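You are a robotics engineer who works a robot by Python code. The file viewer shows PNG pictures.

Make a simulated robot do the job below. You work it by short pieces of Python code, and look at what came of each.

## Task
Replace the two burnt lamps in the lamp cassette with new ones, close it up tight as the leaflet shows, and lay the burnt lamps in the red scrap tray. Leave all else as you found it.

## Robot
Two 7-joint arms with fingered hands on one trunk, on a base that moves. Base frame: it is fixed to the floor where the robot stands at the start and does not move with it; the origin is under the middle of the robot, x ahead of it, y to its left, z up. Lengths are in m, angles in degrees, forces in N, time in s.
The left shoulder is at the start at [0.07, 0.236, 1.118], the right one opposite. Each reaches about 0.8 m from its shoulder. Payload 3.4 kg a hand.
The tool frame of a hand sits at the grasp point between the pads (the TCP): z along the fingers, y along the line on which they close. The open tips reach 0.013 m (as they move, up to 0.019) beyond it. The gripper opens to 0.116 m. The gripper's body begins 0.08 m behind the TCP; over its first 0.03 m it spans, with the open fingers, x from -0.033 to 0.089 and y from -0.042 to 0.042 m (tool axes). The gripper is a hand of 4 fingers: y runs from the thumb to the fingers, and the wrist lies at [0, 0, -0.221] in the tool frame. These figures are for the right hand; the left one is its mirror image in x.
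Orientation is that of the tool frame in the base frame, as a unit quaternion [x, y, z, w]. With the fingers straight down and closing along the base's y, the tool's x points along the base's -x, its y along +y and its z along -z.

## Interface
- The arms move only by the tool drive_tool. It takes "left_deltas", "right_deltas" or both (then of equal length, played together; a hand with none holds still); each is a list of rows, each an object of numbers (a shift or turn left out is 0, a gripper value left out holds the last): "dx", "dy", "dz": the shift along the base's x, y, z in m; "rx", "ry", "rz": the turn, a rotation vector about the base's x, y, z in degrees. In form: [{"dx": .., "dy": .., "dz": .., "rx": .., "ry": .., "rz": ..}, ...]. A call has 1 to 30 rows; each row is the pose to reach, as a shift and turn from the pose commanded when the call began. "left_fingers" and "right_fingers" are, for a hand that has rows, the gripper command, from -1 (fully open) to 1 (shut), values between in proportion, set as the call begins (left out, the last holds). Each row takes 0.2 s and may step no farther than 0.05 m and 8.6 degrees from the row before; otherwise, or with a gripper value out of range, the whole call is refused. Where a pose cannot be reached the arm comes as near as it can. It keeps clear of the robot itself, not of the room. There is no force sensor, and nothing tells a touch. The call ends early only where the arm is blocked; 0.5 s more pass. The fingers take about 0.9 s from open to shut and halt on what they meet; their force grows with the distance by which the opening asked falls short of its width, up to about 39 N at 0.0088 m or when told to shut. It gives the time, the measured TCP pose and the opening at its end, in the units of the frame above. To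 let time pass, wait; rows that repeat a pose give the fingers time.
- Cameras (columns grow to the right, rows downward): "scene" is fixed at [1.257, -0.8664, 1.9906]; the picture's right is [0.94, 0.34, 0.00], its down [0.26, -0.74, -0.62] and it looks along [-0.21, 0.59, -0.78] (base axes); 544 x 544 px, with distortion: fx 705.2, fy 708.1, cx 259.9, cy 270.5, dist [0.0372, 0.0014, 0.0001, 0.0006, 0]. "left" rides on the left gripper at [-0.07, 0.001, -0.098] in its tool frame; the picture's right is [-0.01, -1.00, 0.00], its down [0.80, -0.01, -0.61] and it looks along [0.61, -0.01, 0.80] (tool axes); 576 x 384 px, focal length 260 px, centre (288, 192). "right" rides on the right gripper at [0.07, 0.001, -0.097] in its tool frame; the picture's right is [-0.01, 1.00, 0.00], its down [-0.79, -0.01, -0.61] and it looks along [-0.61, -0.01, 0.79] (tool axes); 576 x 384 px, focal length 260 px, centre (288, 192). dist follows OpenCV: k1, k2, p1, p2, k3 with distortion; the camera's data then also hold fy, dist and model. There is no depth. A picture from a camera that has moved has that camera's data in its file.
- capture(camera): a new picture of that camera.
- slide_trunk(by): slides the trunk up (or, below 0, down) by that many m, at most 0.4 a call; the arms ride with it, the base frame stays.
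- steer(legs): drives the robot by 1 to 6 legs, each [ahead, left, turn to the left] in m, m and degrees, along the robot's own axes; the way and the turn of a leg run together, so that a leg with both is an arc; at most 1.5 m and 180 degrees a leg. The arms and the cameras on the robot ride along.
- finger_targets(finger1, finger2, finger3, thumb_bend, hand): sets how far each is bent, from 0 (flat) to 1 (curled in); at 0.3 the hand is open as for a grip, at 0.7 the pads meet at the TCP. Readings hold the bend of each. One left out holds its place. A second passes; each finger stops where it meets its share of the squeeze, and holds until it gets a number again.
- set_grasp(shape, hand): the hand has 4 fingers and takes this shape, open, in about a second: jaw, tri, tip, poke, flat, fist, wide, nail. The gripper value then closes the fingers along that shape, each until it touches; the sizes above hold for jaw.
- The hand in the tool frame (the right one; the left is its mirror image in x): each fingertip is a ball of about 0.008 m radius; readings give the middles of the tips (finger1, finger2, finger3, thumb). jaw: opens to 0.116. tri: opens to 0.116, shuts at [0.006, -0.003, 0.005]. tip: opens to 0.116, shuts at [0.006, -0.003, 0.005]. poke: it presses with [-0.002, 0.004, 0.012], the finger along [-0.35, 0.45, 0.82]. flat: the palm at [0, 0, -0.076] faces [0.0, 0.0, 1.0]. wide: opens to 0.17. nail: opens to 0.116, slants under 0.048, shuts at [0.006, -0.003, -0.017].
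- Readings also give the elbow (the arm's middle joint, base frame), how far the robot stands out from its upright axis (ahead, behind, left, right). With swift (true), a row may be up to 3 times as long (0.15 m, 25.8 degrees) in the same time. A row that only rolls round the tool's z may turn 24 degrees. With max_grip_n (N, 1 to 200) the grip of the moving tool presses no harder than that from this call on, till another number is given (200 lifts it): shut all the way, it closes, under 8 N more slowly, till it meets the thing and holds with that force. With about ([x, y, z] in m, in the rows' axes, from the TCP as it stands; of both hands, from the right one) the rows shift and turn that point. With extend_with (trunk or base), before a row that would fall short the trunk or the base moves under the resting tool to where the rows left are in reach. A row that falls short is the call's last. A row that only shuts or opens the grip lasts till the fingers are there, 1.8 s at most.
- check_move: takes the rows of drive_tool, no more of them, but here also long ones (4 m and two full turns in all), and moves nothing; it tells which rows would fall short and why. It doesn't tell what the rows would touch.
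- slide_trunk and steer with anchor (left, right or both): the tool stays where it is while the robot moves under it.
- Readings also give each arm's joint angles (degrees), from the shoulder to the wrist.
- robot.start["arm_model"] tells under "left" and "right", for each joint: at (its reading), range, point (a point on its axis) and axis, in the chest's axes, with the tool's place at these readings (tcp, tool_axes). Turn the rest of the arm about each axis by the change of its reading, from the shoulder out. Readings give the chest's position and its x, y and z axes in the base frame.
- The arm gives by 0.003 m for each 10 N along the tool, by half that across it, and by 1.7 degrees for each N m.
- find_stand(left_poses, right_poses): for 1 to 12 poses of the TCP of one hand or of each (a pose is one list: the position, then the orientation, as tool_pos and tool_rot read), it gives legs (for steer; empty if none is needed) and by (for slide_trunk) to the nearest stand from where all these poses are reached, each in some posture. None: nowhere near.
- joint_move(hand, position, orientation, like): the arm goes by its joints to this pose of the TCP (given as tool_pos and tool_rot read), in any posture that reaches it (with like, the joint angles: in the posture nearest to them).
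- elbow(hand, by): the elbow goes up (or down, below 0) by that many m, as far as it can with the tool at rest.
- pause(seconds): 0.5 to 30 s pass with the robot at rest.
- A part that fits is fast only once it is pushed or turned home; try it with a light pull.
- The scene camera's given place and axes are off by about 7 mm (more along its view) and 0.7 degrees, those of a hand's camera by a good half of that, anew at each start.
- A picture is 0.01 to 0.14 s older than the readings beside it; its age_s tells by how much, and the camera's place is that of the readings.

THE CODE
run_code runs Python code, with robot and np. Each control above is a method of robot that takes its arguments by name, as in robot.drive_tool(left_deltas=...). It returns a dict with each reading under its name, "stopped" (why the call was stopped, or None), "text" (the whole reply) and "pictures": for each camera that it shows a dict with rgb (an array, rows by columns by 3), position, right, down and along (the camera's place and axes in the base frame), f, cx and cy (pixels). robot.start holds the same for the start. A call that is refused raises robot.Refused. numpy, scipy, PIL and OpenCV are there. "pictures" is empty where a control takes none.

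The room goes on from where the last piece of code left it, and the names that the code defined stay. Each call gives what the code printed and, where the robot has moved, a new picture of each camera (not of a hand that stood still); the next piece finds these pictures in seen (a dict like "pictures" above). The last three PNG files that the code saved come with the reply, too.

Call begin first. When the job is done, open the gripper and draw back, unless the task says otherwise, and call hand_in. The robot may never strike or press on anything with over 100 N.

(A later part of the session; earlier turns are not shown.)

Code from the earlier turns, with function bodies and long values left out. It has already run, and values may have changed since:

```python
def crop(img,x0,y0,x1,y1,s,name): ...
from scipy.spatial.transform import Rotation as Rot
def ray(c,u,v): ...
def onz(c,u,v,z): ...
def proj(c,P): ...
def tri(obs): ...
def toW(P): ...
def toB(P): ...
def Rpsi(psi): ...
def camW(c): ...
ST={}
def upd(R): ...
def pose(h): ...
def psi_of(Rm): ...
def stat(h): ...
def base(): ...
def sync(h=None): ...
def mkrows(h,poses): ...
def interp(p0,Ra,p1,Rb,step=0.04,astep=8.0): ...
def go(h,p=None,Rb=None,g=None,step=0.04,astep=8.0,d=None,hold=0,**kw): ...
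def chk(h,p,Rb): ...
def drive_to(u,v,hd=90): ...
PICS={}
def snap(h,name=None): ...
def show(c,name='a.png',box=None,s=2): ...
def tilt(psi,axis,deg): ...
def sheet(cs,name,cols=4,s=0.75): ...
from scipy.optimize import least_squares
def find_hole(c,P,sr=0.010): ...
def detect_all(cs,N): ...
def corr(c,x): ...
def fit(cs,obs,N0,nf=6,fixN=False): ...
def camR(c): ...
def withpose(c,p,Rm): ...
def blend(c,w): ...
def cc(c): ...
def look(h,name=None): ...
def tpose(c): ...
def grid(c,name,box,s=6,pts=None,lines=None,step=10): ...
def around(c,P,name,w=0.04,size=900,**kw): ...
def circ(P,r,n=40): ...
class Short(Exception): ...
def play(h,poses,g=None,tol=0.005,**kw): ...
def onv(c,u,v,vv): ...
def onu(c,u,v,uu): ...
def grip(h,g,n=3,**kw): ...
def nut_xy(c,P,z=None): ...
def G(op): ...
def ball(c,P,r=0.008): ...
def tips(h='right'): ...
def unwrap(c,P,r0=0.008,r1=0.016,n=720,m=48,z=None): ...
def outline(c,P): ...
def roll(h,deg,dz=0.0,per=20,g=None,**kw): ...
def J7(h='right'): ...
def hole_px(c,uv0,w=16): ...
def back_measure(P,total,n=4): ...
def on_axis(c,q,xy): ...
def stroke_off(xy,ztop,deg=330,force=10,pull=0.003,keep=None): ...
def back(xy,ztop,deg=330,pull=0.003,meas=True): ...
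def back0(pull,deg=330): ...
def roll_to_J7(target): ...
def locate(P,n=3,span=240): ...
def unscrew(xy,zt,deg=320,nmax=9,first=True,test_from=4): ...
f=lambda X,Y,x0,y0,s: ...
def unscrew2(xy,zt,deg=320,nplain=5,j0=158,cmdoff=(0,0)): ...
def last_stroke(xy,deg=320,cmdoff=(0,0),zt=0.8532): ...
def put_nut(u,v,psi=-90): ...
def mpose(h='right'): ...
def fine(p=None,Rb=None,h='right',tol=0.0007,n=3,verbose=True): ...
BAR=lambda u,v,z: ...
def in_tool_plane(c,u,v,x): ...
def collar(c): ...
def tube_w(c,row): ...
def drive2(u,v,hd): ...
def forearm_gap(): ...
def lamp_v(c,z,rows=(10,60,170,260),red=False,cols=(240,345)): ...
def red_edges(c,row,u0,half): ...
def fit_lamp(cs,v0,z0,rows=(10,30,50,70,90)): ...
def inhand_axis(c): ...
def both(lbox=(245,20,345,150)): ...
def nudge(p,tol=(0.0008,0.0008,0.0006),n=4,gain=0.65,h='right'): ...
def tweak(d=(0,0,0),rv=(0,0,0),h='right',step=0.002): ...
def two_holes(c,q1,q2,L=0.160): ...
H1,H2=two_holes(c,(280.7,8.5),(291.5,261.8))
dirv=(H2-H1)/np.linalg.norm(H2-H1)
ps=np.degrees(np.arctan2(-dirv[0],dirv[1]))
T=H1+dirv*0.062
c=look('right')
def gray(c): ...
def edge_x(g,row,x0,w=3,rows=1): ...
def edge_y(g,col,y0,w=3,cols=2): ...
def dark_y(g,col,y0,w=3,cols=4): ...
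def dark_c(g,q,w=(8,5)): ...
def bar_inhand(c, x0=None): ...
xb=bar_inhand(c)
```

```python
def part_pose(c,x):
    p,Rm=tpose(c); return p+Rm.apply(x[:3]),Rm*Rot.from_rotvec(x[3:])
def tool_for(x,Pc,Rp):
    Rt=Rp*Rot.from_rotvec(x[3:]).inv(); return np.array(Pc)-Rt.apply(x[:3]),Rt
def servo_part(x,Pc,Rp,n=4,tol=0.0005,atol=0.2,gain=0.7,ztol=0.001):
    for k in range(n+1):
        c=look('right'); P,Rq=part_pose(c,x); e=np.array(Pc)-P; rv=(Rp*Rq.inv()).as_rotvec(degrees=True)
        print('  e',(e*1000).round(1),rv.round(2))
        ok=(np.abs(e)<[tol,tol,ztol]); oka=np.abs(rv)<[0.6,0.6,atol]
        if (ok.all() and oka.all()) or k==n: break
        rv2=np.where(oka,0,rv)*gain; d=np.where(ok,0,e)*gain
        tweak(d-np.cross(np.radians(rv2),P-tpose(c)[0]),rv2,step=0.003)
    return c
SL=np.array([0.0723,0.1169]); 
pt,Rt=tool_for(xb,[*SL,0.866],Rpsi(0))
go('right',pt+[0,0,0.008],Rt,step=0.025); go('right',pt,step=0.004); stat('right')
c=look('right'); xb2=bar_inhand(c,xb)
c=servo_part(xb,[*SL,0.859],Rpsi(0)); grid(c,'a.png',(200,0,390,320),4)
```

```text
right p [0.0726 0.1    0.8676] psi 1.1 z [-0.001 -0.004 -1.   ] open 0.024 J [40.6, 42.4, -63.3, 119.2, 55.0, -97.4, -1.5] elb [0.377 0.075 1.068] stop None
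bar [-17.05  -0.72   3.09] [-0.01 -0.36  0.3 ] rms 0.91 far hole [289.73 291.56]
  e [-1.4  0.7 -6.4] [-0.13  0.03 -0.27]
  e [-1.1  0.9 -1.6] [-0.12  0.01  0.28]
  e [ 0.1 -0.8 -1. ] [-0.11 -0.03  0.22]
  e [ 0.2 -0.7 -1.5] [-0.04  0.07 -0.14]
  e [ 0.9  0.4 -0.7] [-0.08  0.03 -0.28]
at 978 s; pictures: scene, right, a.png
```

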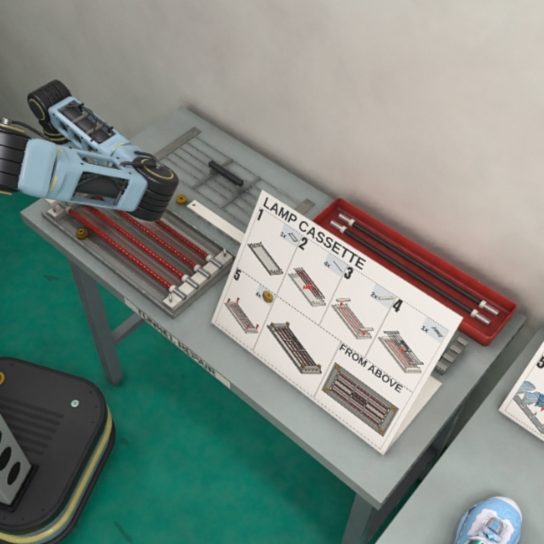

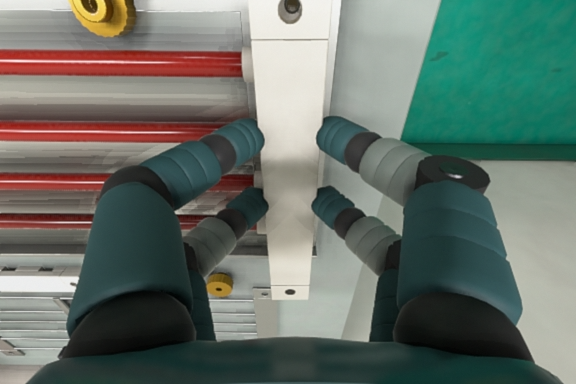

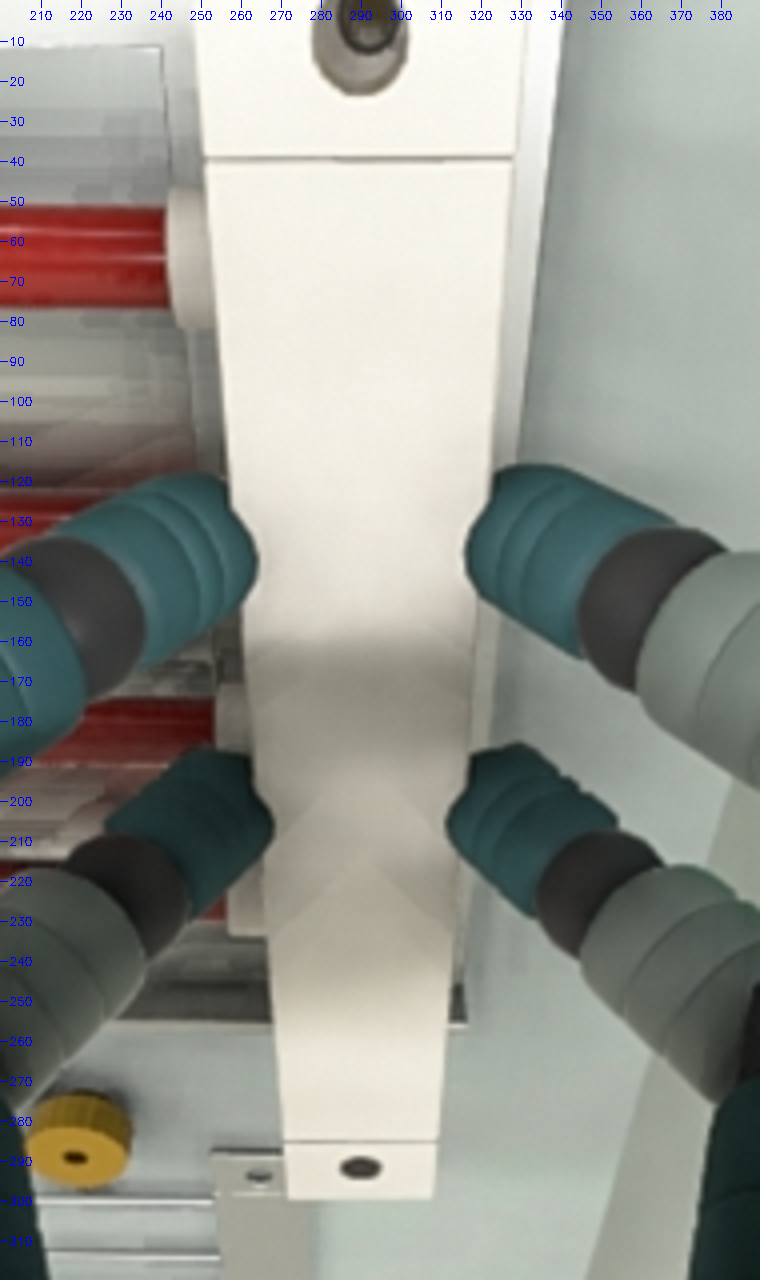

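```python
def bar_update(c,x):
    p,Rm=tpose(c); g=gray(c); x=x.copy()
    W=lambda x,P: p+Rm.apply(x[:3]+Rot.from_rotvec(x[3:]).apply(P))
    qn=proj(c,W(x,[0.08,0,0]))[0]; r_=int(round(qn[1]))+3
    xl=edge_x(g,r_,qn[0]-11.3,3); xr_=edge_x(g,r_,qn[0]+11.3,3); cn=(xl+xr_)/2
    fh=dark_c(g,proj(c,W(x,[-0.08,0,0]))[0])
    q=proj(c,W(x,[0.0705,0.008,0]))[0]; sr=dark_y(g,round(q[0]),q[1],4)
    def mk(y): x2=x.copy(); x2[[0,1,2,5]]=y; return x2
    def res(y):
        x2=mk(y); return np.r_[proj(c,W(x2,[0.08,0,0]))[0,0]-cn,proj(c,W(x2,[-0.08,0,0]))[0]-fh,proj(c,W(x2,[0.0705,0.008,0]))[0,1]-sr]
    x=mk(least_squares(res,x[[0,1,2,5]],x_scale=1e-3).x); print('   bar',(x[:3]*1000).round(2),np.degrees(x[3:]).round(2),round(xl,1),round(xr_,1),fh.round(1)); return x
def servo_bar(x,Pc,n=4,tol=0.0005,atol=0.2,gain=0.7,ztol=0.001,yaw=0):
    Rp=Rpsi(yaw)
    for k in range(n+1):
        c=look('right'); x=bar_update(c,x); P,Rq=part_pose(c,x); e=np.array(Pc)-P; rv=(Rp*Rq.inv()).as_rotvec(degrees=True)
        print('  e',(e*1000).round(1),rv.round(2))
        ok=(np.abs(e)<[tol,tol,ztol]); oka=np.abs(rv)<[0.6,0.6,atol]
        if (ok.all() and oka.all()) or k==n: break
        rv2=np.where(oka,0,rv)*gain; d=np.where(ok,0,e)*gain
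        tweak(d-np.cross(np.radians(rv2),P-tpose(c)[0]),rv2,step=0.003)
    return c,x
c,xb=servo_bar(xb,[*SL,0.858],tol=0.0006,atol=0.25)
grid(c,'a.png',(200,0,390,320),4,lines=[circ([0.0723,0.0369,0.8435],0.0025)])
```

```text
bar [-17.02  -0.63   3.03] [ 0.01 -0.34  0.36] 277.6 301.2 [289.7 291.6]
  e [ 1.   0.1 -1.8] [-0.08  0.03 -0.72]
   bar [-17.03  -0.61   3.05] [ 0.01 -0.34  0.37] 277.5 301.5 [289.7 291.6]
  e [ 1.3  0.7 -0. ] [-0.29 -0.21 -0.31]
   bar [-17.06  -0.62   3.06] [ 0.01 -0.34  0.37] 277.5 301.4 [289.7 291.6]
  e [-0.8 -1.1  0.4] [-0.37 -0.25 -0.23]
   bar [-17.05  -0.64   3.06] [ 0.01 -0.34  0.36] 277.5 301.2 [289.7 291.5]
  e [-0.3  0.5  0.1] [-0.37 -0.22 -0.24]
at 980 s; pictures: scene, a.png
```

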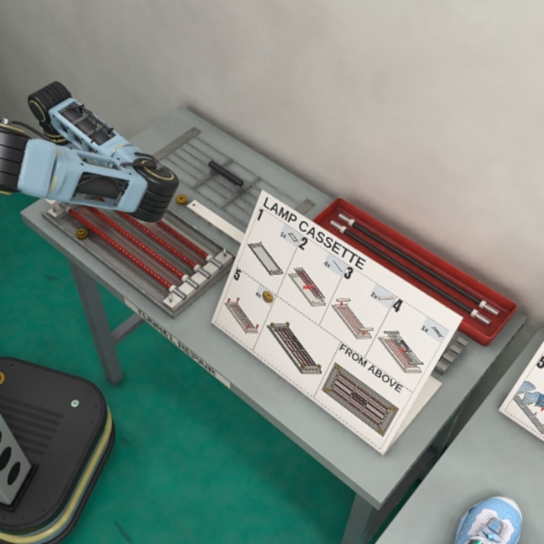

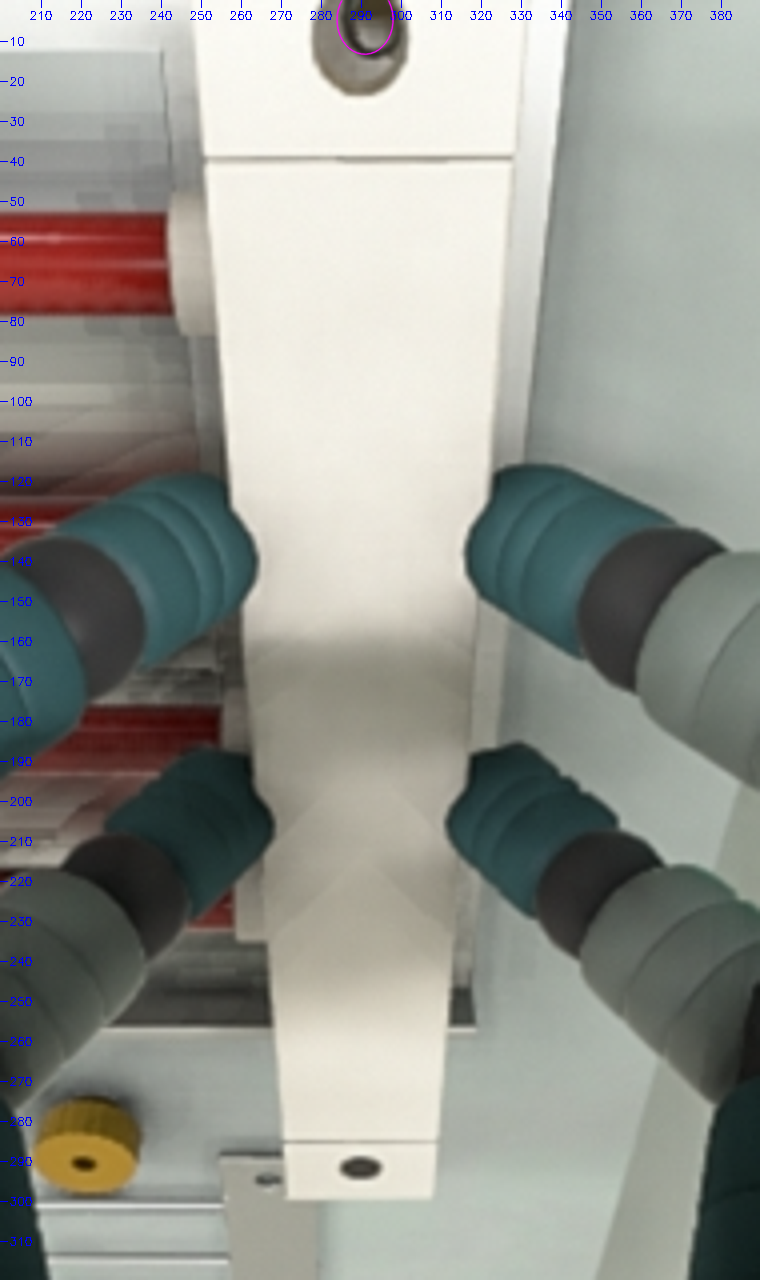

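```python
print(onz(c,318.7,256.5,0.8145),onz(PICS['barL_ref'],323.3,288.3,0.8145),onz(PICS['barL_up8'],324,281,0.8145))
tweak([-0.0006,0,0],[0,0,-0.15]); tweak([0,0,-0.007],step=0.0015); c=look('right'); x2=bar_update(c,xb); print(part_pose(c,x2)[0])
grid(c,'a.png',(200,0,390,320),4)
```

```text
[0.0468 0.2144 0.8145] [0.0479 0.2151 0.8145] [0.047  0.2154 0.8145]
   bar [-17.03  -0.59   3.04] [ 0.01 -0.34  0.37] 277.8 301.4 [289.8 291.6]
[0.0718 0.1167 0.8502]
at 982 s; pictures: scene, right, a.png
```

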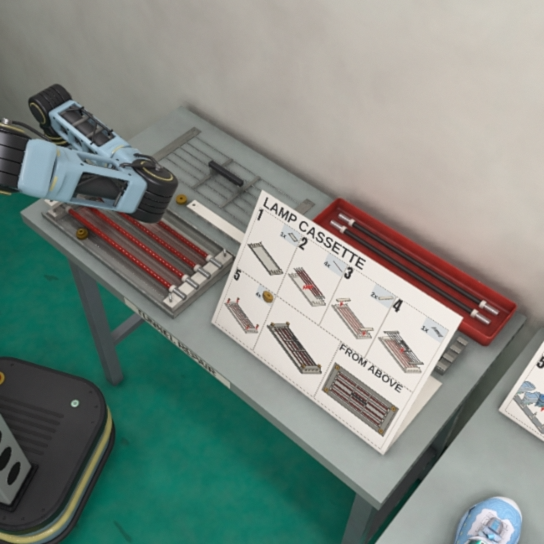

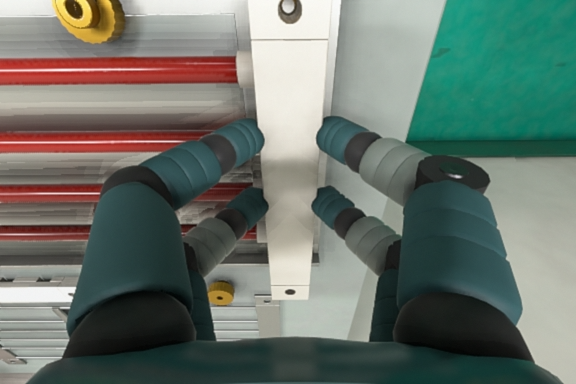

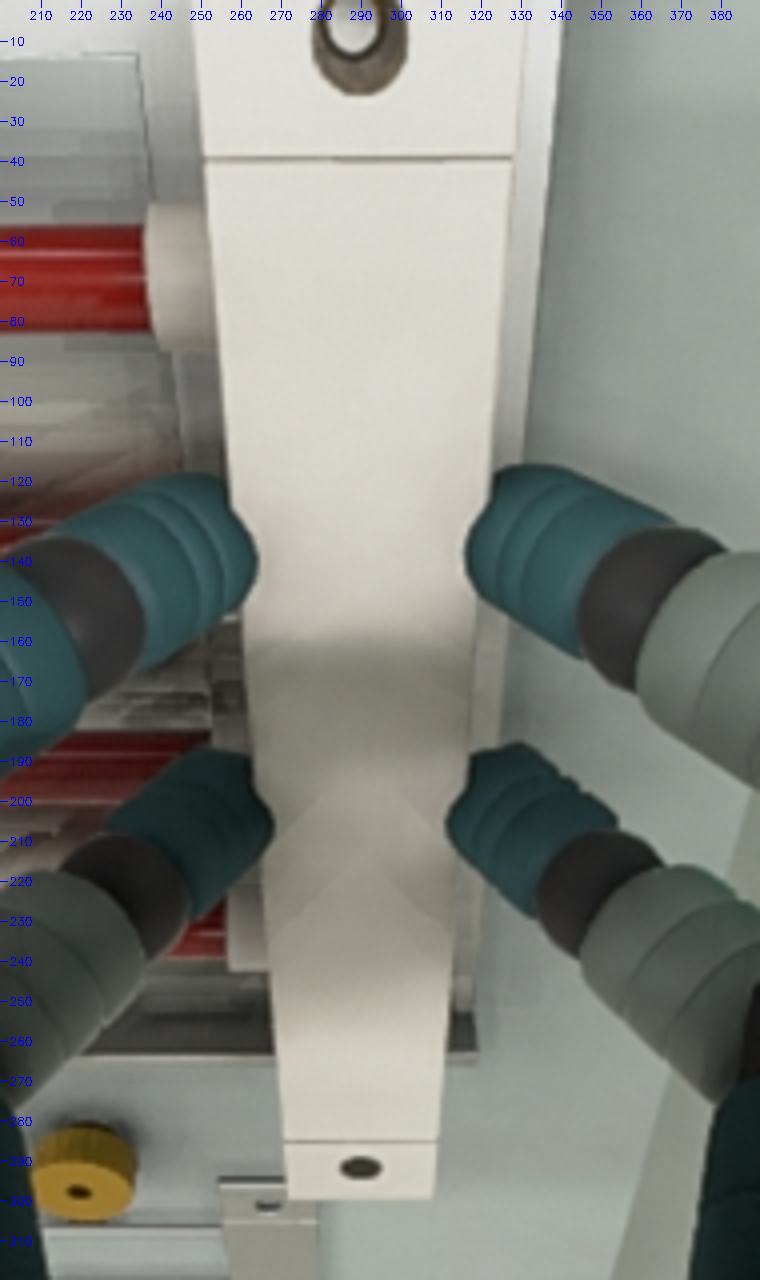

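```python
tweak([0,0,-0.010]); c=look('right'); print(part_pose(c,xb)[0]); i1=grid(c,None,(200,0,390,320),3)
tweak([0,0,0.8303-part_pose(c,xb)[0][2]],step=0.0015); c=look('right'); print(part_pose(c,xb)[0]); i2=grid(c,None,(200,0,390,320),3)
grip('right',G(0.038),n=3); c=look('right'); i3=grid(c,None,(200,0,390,320),3); print(tpose(c)[0])
sheet([i1,i2,i3],'a.png',3,1)
```

```text
[0.0717 0.1171 0.8428]
[0.0714 0.1169 0.831 ]
[0.0718 0.0991 0.8322]
at 987 s; pictures: scene, right, a.png
```

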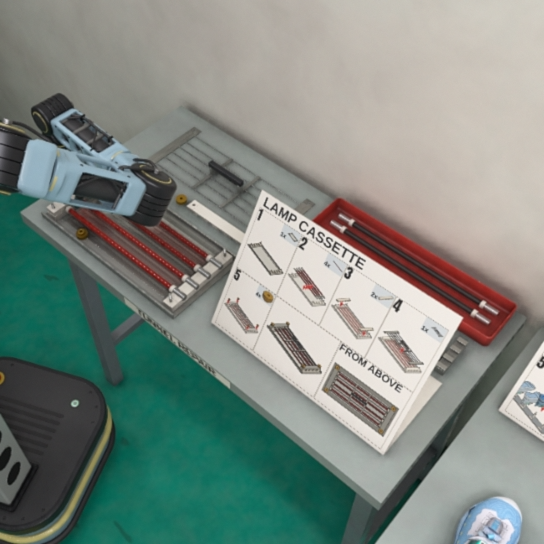

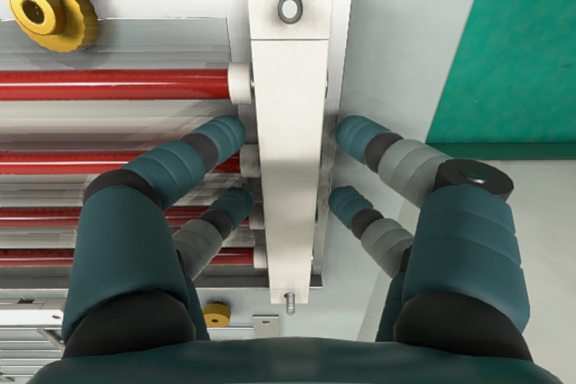

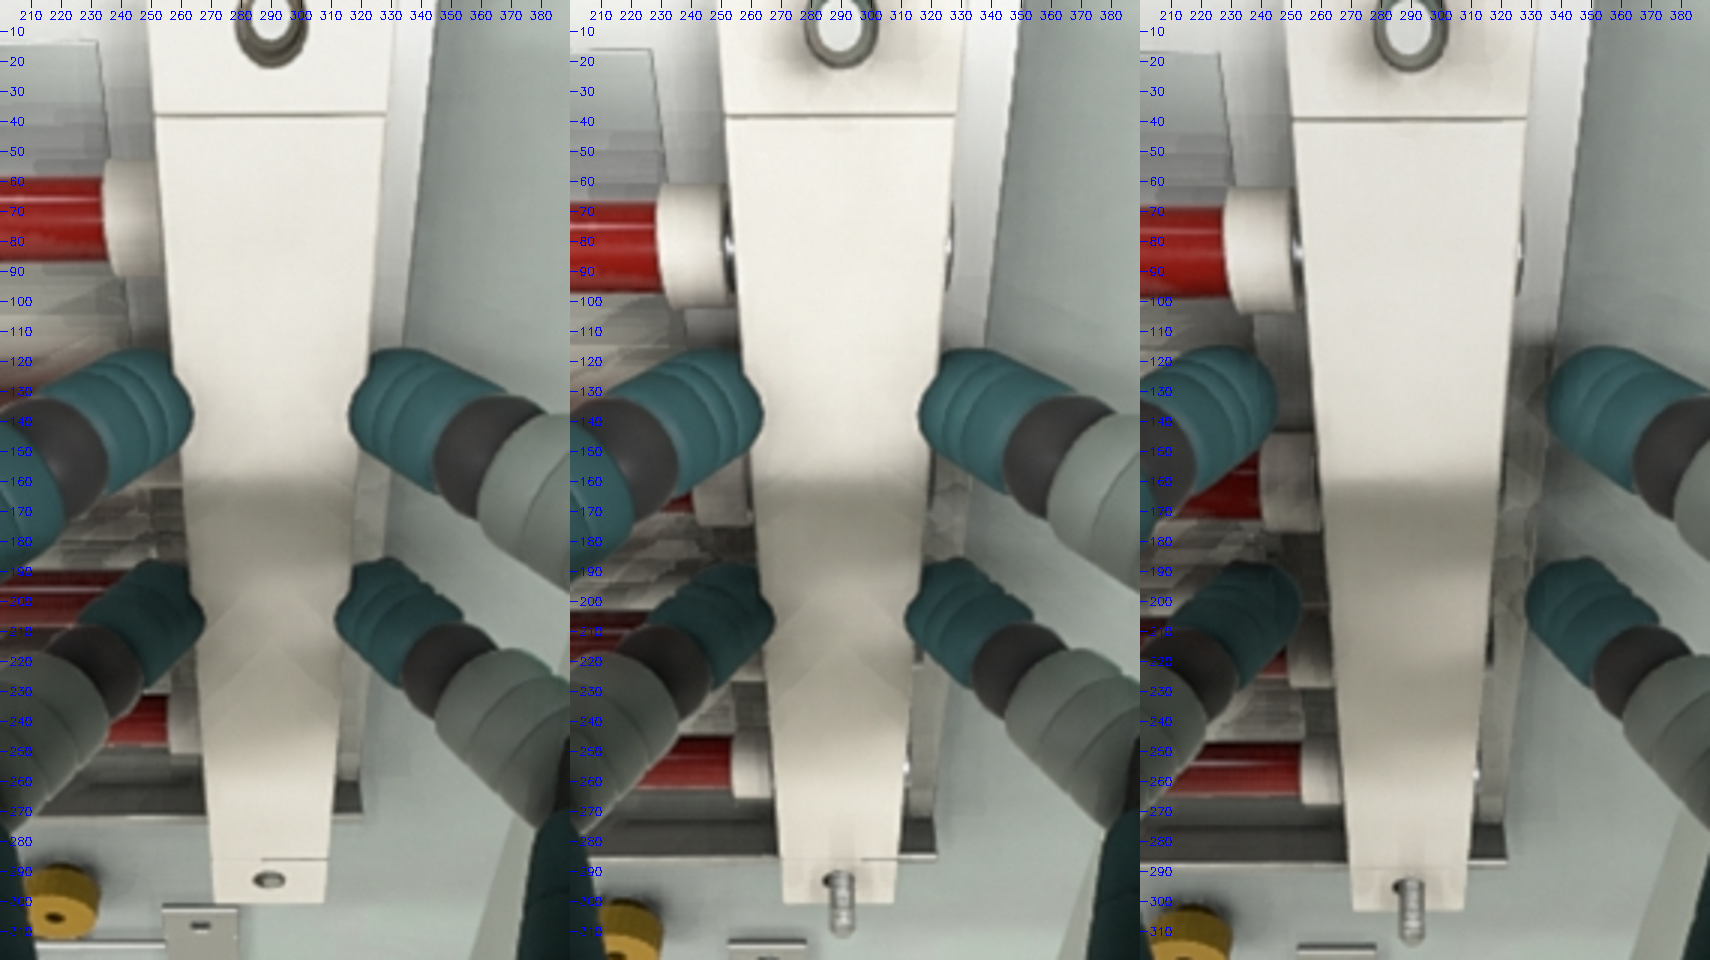

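```python
go('right',d=[0,0,0.03],step=0.006); go('right',d=[0,0,0.04])
go('right',[0.22,0.2,0.91],-45); go('right',[0.344,0.264,0.89],-90,g=G(0.035)); go('right',[0.344,0.264,0.84],step=0.015); c=fine(n=1); stat('right')
grid(c,'a.png',(200,0,390,320),4)
```

```text
fine 1 [-0.1 -0.2 -0.2] 0.34
right p [0.3435 0.2635 0.8407] psi -90.2 z [-0.004 -0.003 -1.   ] open 0.034 J [23.2, 76.0, -42.2, 95.5, 75.0, -73.3, 39.2] elb [0.506 0.022 1.157] stop None
at 995 s; pictures: scene, right, a.png
```

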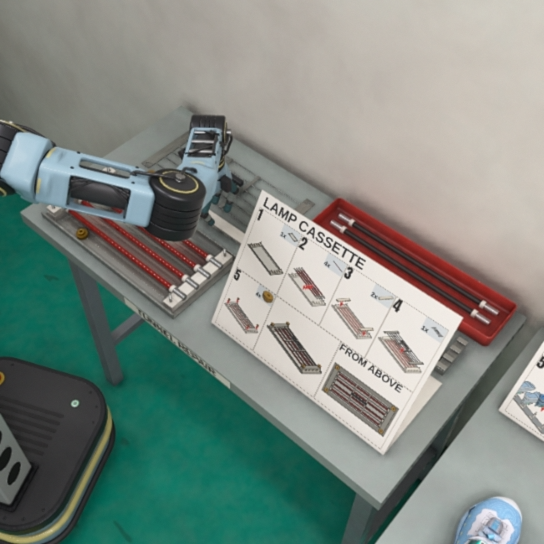

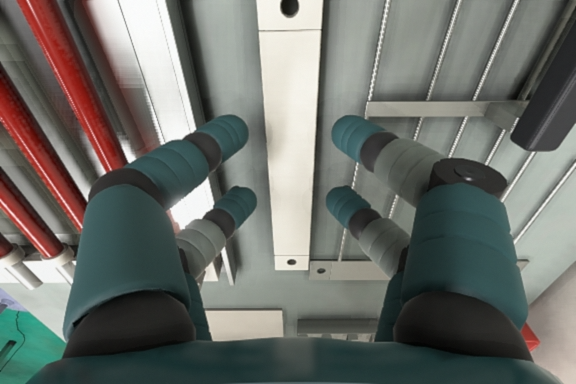

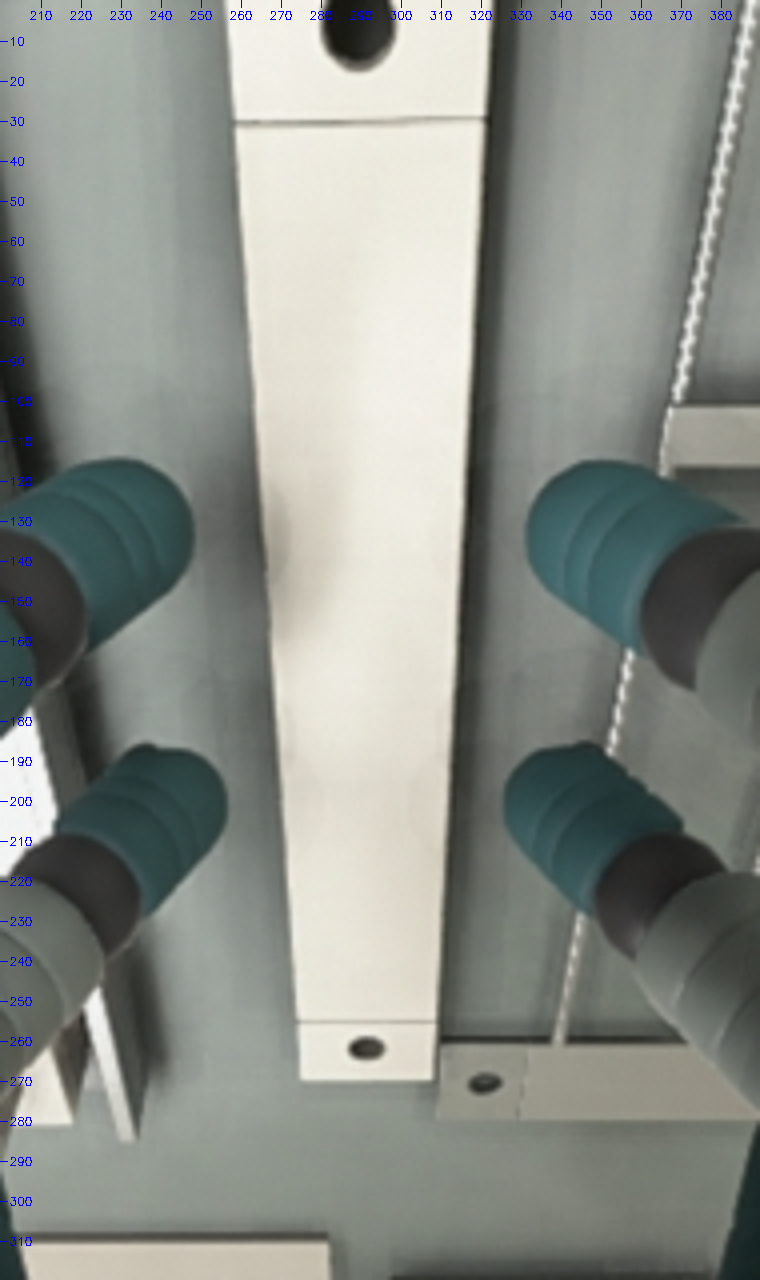

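```python
H1,H2=two_holes(c,(289.3,6.3),(291.2,261.5)); print(H1,H2)
dirv=(H2-H1)/np.linalg.norm(H2-H1); ps=np.degrees(np.arctan2(-dirv[0],dirv[1])); T=H1+dirv*0.062; print(ps,T)
go('right',[T[0],T[1],0.826],ps,step=0.005); go('right',[T[0],T[1],0.815],step=0.003); c=nudge([T[0],T[1],0.8138],tol=(0.001,0.001,0.0006),n=2)
grip('right',1.0,n=4,max_grip_n=20); print(tips(),ST['right_opening'])
c=look('right'); print(tpose(c)[0])
go('right',d=[0,0,0.02],step=0.004); c=look('right'); xb=bar_inhand(c); xb=bar_update(c,xb)
grid(c,'a.png',(200,0,390,320),3)
```

```text
[0.2826 0.2643 0.811 ] [0.4426 0.264  0.811 ]
-90.1250972780466 [0.3446 0.2642 0.811 ]
nudge 2 [-0.4 -0.6 -1.6] psi -90.35
[[19.5, 20.0, 3.9], [-19.4, 18.5, 3.6], [-19.2, -16.7, 4.2], [19.4, -15.3, 4.9]] 0.021
[0.3452 0.2643 0.8142]
bar [-19.96   1.28   3.84] [0.   0.31 0.17] rms 0.15 far hole [292.88 291.62]
   bar [-20.96   1.29   4.46] [0.   0.31 0.16] 285.9 303.1 [292.9 291.6]
at 1002 s; pictures: scene, right, a.png
```

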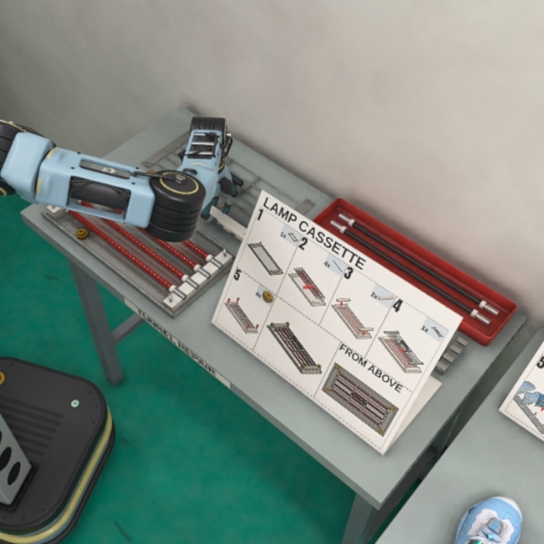

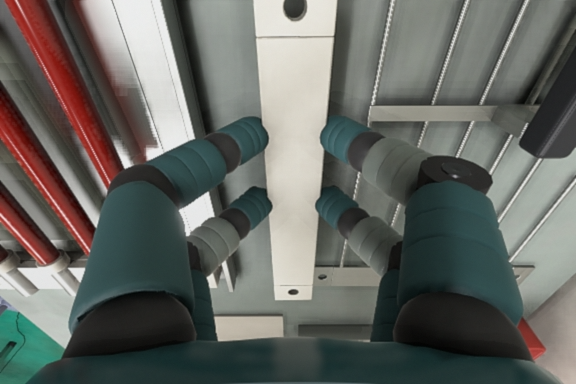

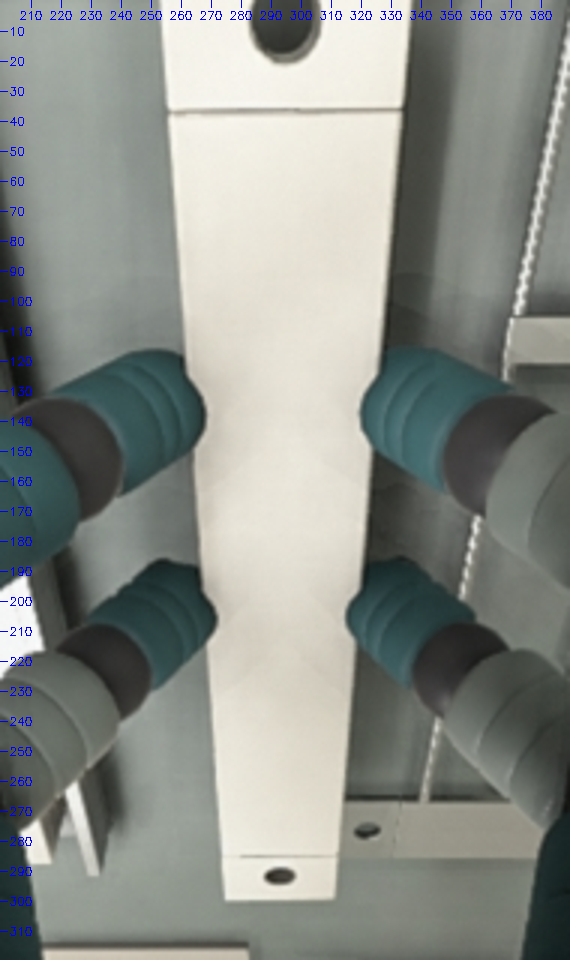

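```python
xb=bar_inhand(c,np.array([-0.016,0.0013,0.003,0,0,0.])); xb=bar_update(c,xb)
SR=np.array([0.4419,0.1172])
go('right',d=[0,0,0.04],step=0.012); go('right',[0.33,0.17,0.875],step=0.025); go('right',[0.33,0.13,0.875],0)
pt,Rt=tool_for(xb,[*SR,0.866],Rpsi(-0.1))
go('right',pt+[0,0,0.006],Rt,step=0.025); go('right',pt,step=0.004); stat('right')
c=look('right'); grid(c,'a.png',(200,0,390,320),3); x2=bar_inhand(c,xb); x2=bar_update(c,x2)
```

```text
bar [-16.3    1.26   2.91] [-0.   -0.6   0.18] rms 0.15 far hole [292.88 291.62]
   bar [-16.31   1.27   2.91] [-0.   -0.6   0.18] 283.0 306.3 [292.9 291.6]
right p [0.4423 0.0984 0.8695] psi 0.1 z [ 0.005 -0.011 -1.   ] open 0.0208 J [15.5, 121.3, -67.5, 127.3, 90.3, -34.7, -52.7] elb [ 0.523 -0.053  1.343] stop None
bar [-16.15   0.46   3.39] [ 0.01 -0.95  0.14] rms 0.2 far hole [291.76 291.51]
   bar [-16.1    0.49   3.34] [ 0.01 -0.95  0.17] 280.0 304.2 [291.8 291.5]
at 1011 s; pictures: scene, right, a.png
```

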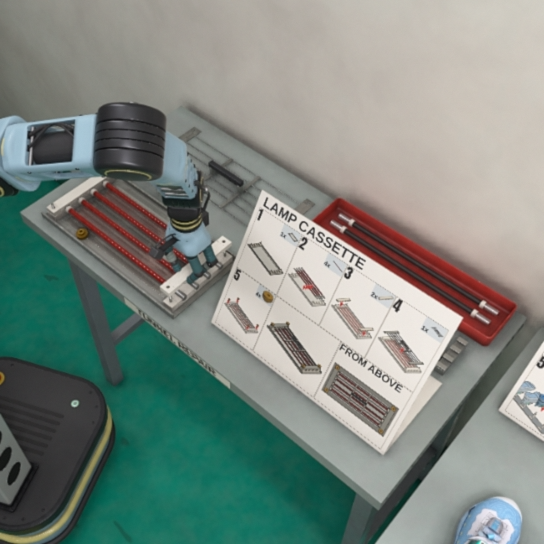

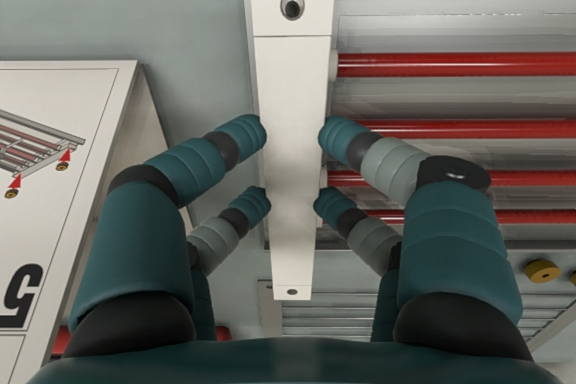

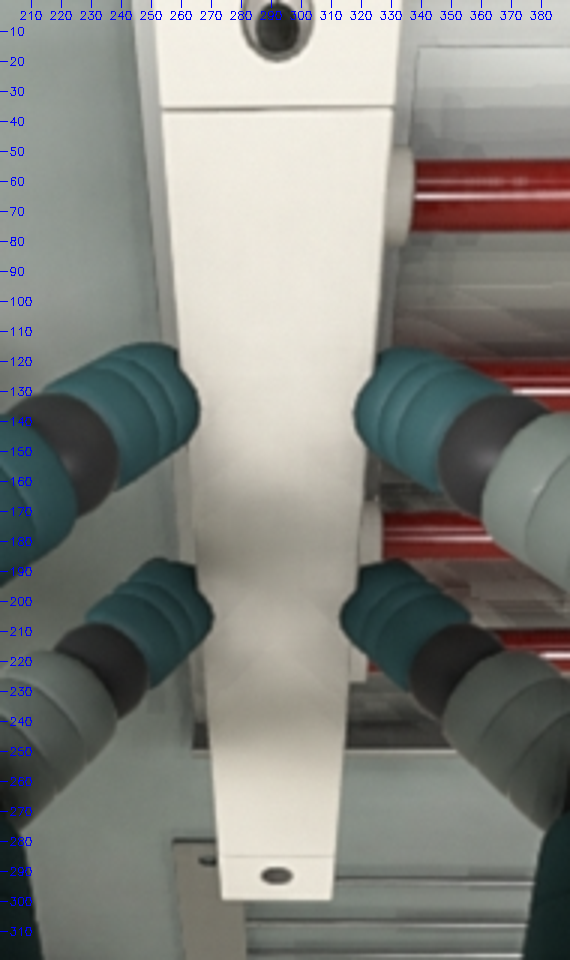

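```python
c,xb=servo_bar(x2,[*SR,0.858],tol=0.0006,atol=0.25,yaw=-0.1,gain=0.6)
P,Rq=part_pose(c,xb)
grid(c,'a.png',(200,0,390,320),4,lines=[circ([0.4416,0.0372,0.8435],0.0025),circ(P+Rq.apply([0.08,0,0.0145]),0.0025)])
print(onz(PICS['barR_ref'],258.3,289.7,0.8145),onz(PICS['barR_up8'],259.3,281.5,0.8145),onz(PICS['barR_up32'],258.7,256.3,0.8145))
```

```text
bar [-16.1    0.49   3.34] [ 0.01 -0.95  0.16] 280.0 304.0 [291.8 291.5]
  e [-0.2  3.2 -9.7] [-0.35  0.31 -0.04]
   bar [-16.11   0.46   3.35] [ 0.01 -0.95  0.14] 279.7 304.0 [291.8 291.5]
  e [-0.4 -0.5 -3.7] [-0.34  0.22 -0.02]
   bar [-16.11   0.47   3.34] [ 0.01 -0.95  0.14] 279.7 304.0 [291.8 291.5]
  e [-1.  -0.7 -1.9] [-0.31  0.24  0.01]
   bar [-16.11   0.46   3.35] [ 0.01 -0.95  0.13] 279.7 303.9 [291.8 291.5]
  e [ 0.3 -0.9 -1.1] [-0.32  0.28 -0.1 ]
   bar [-16.11   0.46   3.35] [ 0.01 -0.95  0.14] 279.7 304.0 [291.8 291.5]
  e [ 0.2  0.  -2. ] [-0.29  0.25 -0.03]
[0.4668 0.2168 0.8145] [0.4672 0.2166 0.8145] [0.4677 0.2167 0.8145]
at 1013 s; pictures: scene, right, a.png
```

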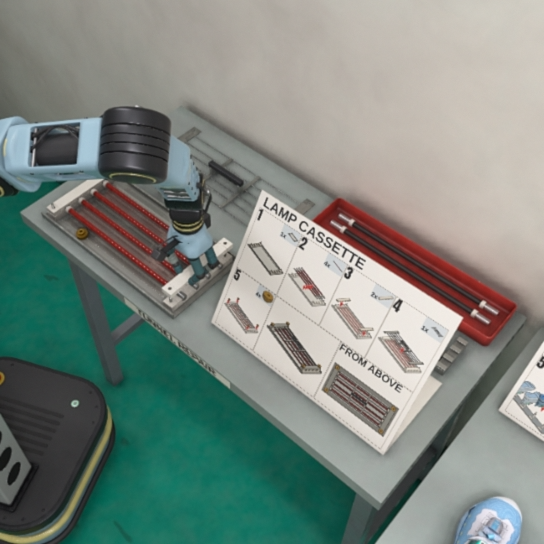

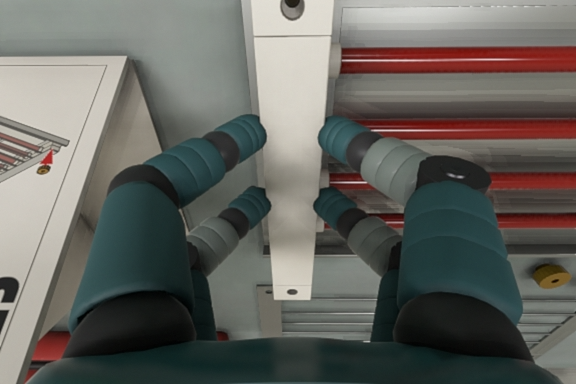

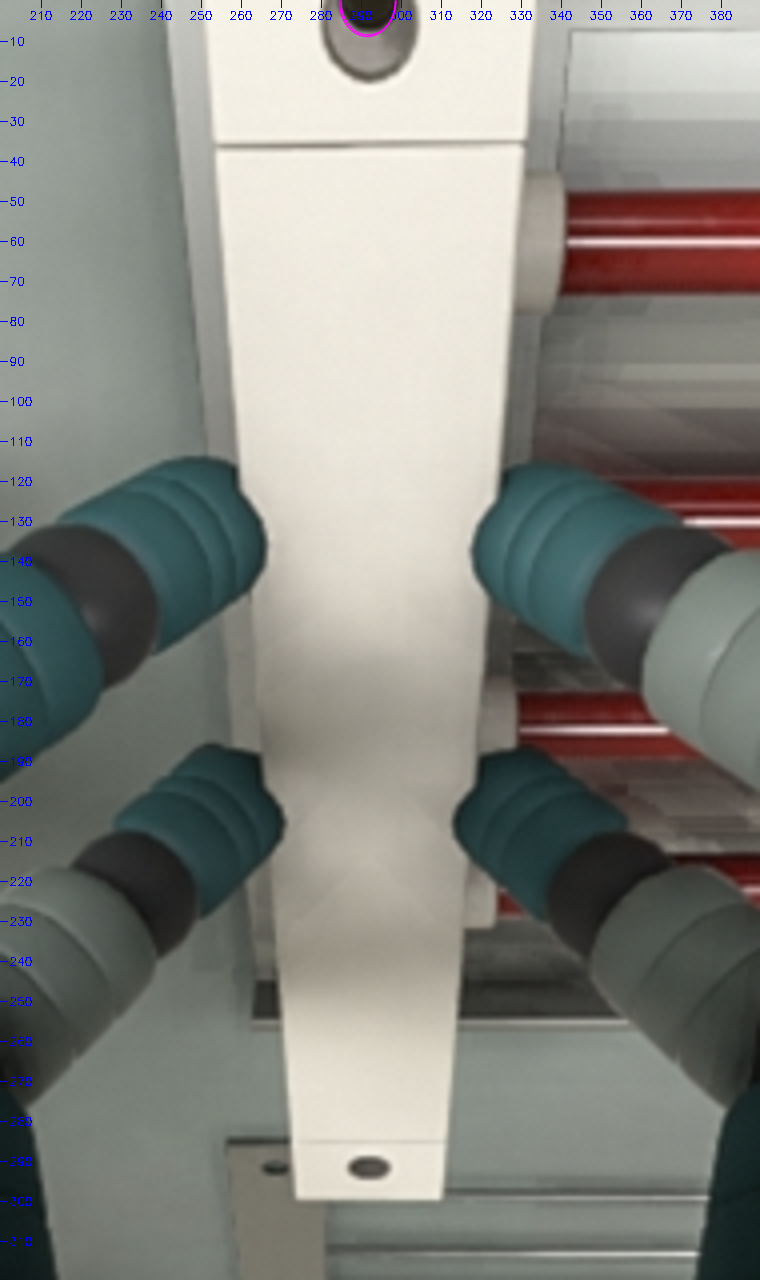

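```python
rc=onz(c,262.3,256,0.8145); fh=P+Rq.apply([-0.08,0,0]); print(rc,fh,rc[0]-fh[0])
for n_ in ('barR_ref','barR_up8'): pass
tweak([0,0,-0.009],step=0.0015); c=look('right'); x2=bar_update(c,xb); print(part_pose(c,x2)[0])
grid(c,'a.png',(200,0,390,320),3)
```

```text
[0.4671 0.2162 0.8145] [0.4418 0.1972 0.8604] 0.025271808009292906
   bar [-16.11   0.44   3.34] [ 0.01 -0.95  0.15] 280.0 303.6 [291.7 291.5]
[0.4425 0.1167 0.8478]
at 1015 s; pictures: scene, right, a.png
```

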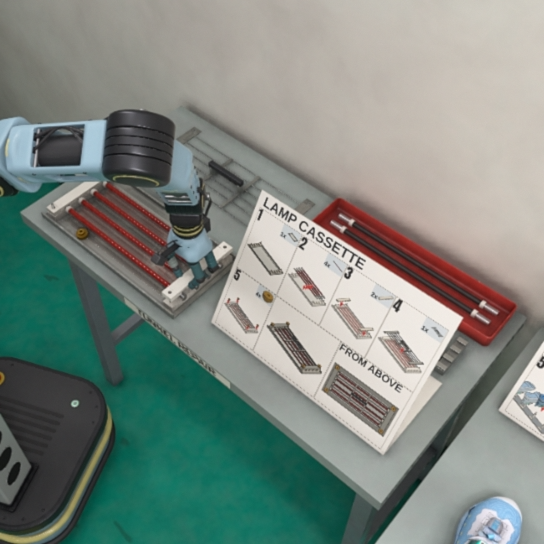

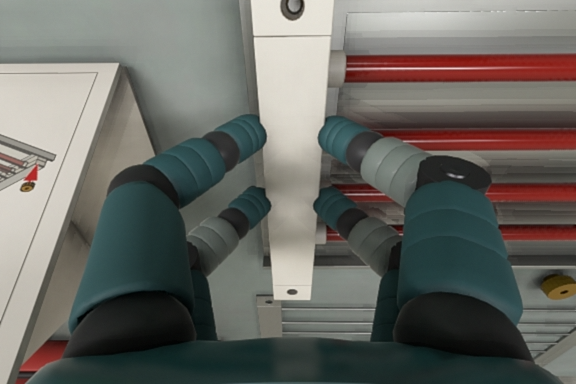

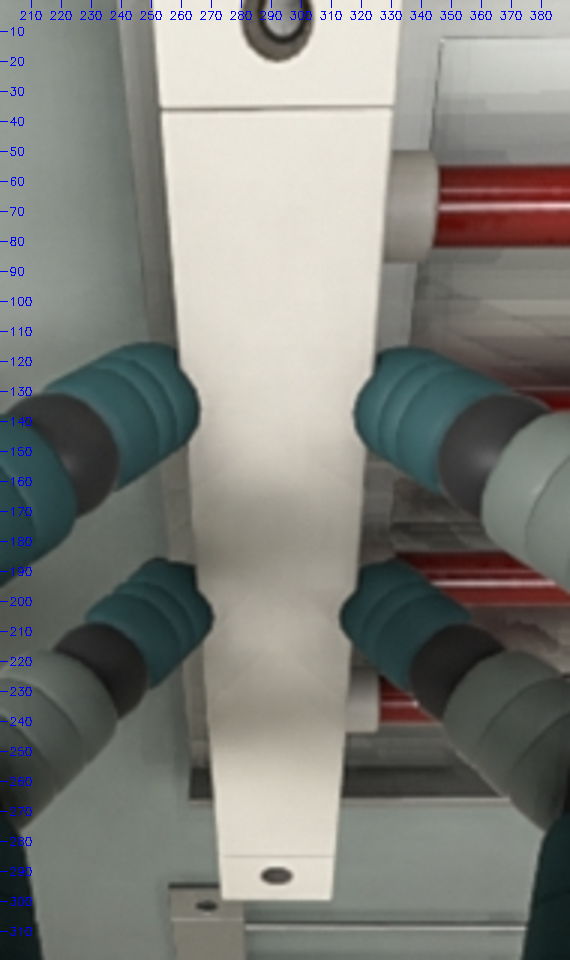

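```python
import inspect
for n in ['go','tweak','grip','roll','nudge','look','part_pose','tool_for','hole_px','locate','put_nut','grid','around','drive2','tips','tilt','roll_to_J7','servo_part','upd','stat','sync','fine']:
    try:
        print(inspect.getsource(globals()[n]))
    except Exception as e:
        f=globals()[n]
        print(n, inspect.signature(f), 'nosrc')
stat()
```

```text
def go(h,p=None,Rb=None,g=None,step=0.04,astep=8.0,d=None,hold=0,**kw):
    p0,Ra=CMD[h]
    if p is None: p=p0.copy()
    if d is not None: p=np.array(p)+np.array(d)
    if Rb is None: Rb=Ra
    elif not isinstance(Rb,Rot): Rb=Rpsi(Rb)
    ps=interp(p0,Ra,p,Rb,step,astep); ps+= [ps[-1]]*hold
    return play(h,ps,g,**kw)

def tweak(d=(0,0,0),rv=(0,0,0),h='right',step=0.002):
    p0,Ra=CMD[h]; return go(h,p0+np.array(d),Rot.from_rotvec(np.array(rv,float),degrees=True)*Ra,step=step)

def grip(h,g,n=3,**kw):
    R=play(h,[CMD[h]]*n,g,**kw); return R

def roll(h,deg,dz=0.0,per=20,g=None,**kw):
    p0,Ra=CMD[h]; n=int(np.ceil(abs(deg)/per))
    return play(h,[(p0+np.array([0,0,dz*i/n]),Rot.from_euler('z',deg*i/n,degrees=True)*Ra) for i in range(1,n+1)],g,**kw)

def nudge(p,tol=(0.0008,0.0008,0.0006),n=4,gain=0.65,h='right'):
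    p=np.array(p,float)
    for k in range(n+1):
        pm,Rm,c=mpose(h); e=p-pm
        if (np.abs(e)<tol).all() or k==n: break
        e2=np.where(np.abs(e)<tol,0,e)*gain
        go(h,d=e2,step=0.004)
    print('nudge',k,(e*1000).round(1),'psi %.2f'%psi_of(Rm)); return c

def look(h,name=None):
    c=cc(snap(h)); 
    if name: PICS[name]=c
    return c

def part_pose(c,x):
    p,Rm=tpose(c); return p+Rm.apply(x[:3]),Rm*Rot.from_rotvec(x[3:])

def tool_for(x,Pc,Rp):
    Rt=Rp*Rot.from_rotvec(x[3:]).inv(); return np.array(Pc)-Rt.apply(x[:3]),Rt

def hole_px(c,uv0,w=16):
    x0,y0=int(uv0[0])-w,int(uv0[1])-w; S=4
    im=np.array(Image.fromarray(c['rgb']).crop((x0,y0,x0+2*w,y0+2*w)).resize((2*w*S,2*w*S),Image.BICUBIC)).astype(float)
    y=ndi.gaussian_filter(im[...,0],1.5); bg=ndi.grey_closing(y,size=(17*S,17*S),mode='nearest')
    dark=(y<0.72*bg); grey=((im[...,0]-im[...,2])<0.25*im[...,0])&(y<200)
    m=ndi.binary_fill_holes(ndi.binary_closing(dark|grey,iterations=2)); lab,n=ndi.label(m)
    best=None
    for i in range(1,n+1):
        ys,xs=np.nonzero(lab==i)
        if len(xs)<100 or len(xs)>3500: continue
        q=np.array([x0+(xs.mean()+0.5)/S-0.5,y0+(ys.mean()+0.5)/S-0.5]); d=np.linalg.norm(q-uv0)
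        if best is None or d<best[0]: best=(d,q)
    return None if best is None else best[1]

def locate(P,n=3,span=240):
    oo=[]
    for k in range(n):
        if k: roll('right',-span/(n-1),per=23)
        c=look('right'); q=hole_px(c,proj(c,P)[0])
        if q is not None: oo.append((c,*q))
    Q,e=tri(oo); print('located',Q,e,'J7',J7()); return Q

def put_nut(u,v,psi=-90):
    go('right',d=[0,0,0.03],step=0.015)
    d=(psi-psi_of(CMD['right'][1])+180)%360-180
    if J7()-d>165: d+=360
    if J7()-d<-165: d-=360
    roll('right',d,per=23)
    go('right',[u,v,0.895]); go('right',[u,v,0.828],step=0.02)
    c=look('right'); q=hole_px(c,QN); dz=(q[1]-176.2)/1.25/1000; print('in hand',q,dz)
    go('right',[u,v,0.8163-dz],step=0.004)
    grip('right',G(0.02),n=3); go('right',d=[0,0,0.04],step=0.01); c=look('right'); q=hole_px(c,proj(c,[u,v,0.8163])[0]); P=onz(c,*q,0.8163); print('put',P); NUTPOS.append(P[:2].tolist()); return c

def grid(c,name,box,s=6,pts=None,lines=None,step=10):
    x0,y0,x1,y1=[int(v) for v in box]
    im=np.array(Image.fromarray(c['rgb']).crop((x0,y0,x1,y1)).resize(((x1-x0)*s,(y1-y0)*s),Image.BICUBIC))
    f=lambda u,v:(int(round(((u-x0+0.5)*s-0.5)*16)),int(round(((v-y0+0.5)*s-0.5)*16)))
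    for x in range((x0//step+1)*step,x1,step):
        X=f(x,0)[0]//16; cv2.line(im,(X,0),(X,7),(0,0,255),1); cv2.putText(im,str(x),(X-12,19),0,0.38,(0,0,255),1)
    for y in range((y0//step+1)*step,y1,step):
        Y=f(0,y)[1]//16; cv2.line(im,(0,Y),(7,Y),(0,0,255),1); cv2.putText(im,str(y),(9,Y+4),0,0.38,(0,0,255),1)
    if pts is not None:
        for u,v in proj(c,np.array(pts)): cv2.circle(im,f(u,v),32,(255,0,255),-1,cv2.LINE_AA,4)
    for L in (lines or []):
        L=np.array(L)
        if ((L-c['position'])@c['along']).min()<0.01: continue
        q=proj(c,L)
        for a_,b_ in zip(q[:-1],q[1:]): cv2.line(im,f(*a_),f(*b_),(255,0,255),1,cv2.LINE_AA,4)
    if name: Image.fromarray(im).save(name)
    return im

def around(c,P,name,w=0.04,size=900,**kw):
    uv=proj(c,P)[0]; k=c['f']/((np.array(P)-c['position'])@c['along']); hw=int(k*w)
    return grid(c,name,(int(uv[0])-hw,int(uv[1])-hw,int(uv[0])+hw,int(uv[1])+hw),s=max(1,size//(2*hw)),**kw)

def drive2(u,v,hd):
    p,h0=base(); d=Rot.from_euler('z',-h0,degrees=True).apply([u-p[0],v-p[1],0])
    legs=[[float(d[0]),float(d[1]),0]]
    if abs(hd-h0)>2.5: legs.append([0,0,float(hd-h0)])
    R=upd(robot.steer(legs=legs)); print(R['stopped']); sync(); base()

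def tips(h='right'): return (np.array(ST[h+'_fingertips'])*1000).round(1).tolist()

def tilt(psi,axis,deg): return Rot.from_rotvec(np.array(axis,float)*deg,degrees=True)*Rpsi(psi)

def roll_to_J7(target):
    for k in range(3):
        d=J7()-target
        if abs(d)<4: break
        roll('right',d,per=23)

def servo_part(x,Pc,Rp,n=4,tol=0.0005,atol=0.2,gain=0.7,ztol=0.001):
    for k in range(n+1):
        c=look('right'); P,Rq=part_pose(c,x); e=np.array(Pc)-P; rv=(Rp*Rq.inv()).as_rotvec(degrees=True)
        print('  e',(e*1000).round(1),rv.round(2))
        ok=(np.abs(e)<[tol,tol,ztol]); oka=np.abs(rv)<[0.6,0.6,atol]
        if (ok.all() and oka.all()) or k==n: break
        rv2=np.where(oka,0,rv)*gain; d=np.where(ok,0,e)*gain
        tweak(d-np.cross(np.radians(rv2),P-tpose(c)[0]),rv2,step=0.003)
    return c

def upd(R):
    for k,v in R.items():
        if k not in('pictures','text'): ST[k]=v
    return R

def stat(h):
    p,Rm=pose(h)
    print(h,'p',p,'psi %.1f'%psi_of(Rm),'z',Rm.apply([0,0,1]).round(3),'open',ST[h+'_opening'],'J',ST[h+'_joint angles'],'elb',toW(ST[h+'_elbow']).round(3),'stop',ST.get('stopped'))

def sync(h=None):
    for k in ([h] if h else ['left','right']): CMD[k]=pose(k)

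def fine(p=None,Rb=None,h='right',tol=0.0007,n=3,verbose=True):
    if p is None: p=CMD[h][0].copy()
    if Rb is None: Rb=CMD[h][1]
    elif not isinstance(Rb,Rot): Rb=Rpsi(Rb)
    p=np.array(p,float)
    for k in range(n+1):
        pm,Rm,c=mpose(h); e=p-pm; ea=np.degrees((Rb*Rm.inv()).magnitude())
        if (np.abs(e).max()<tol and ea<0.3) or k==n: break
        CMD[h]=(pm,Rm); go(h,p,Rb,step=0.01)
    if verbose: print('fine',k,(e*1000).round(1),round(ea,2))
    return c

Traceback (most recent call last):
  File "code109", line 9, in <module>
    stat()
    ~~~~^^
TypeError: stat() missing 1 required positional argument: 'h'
at 1015 s; pictures: none, as the robot has not moved
```

```python
c=look('right'); print(part_pose(c,xb)[0])
tweak([-0.0004,0,-0.008])
c=look('right'); print(part_pose(c,xb)[0]); stat('right')
grid(c,'a.png',(200,60,400,384),s=3)
```

```text
[0.4424 0.1167 0.8478]
[0.4409 0.1167 0.8402]
right p [0.4416 0.1012 0.8432] psi 0.1 z [ 0.004 -0.012 -1.   ] open 0.0209 J [13.3, 115.8, -67.7, 124.0, 85.0, -33.8, -48.9] elb [ 0.526 -0.04   1.319] stop None
at 1016 s; pictures: scene, right, a.png
```

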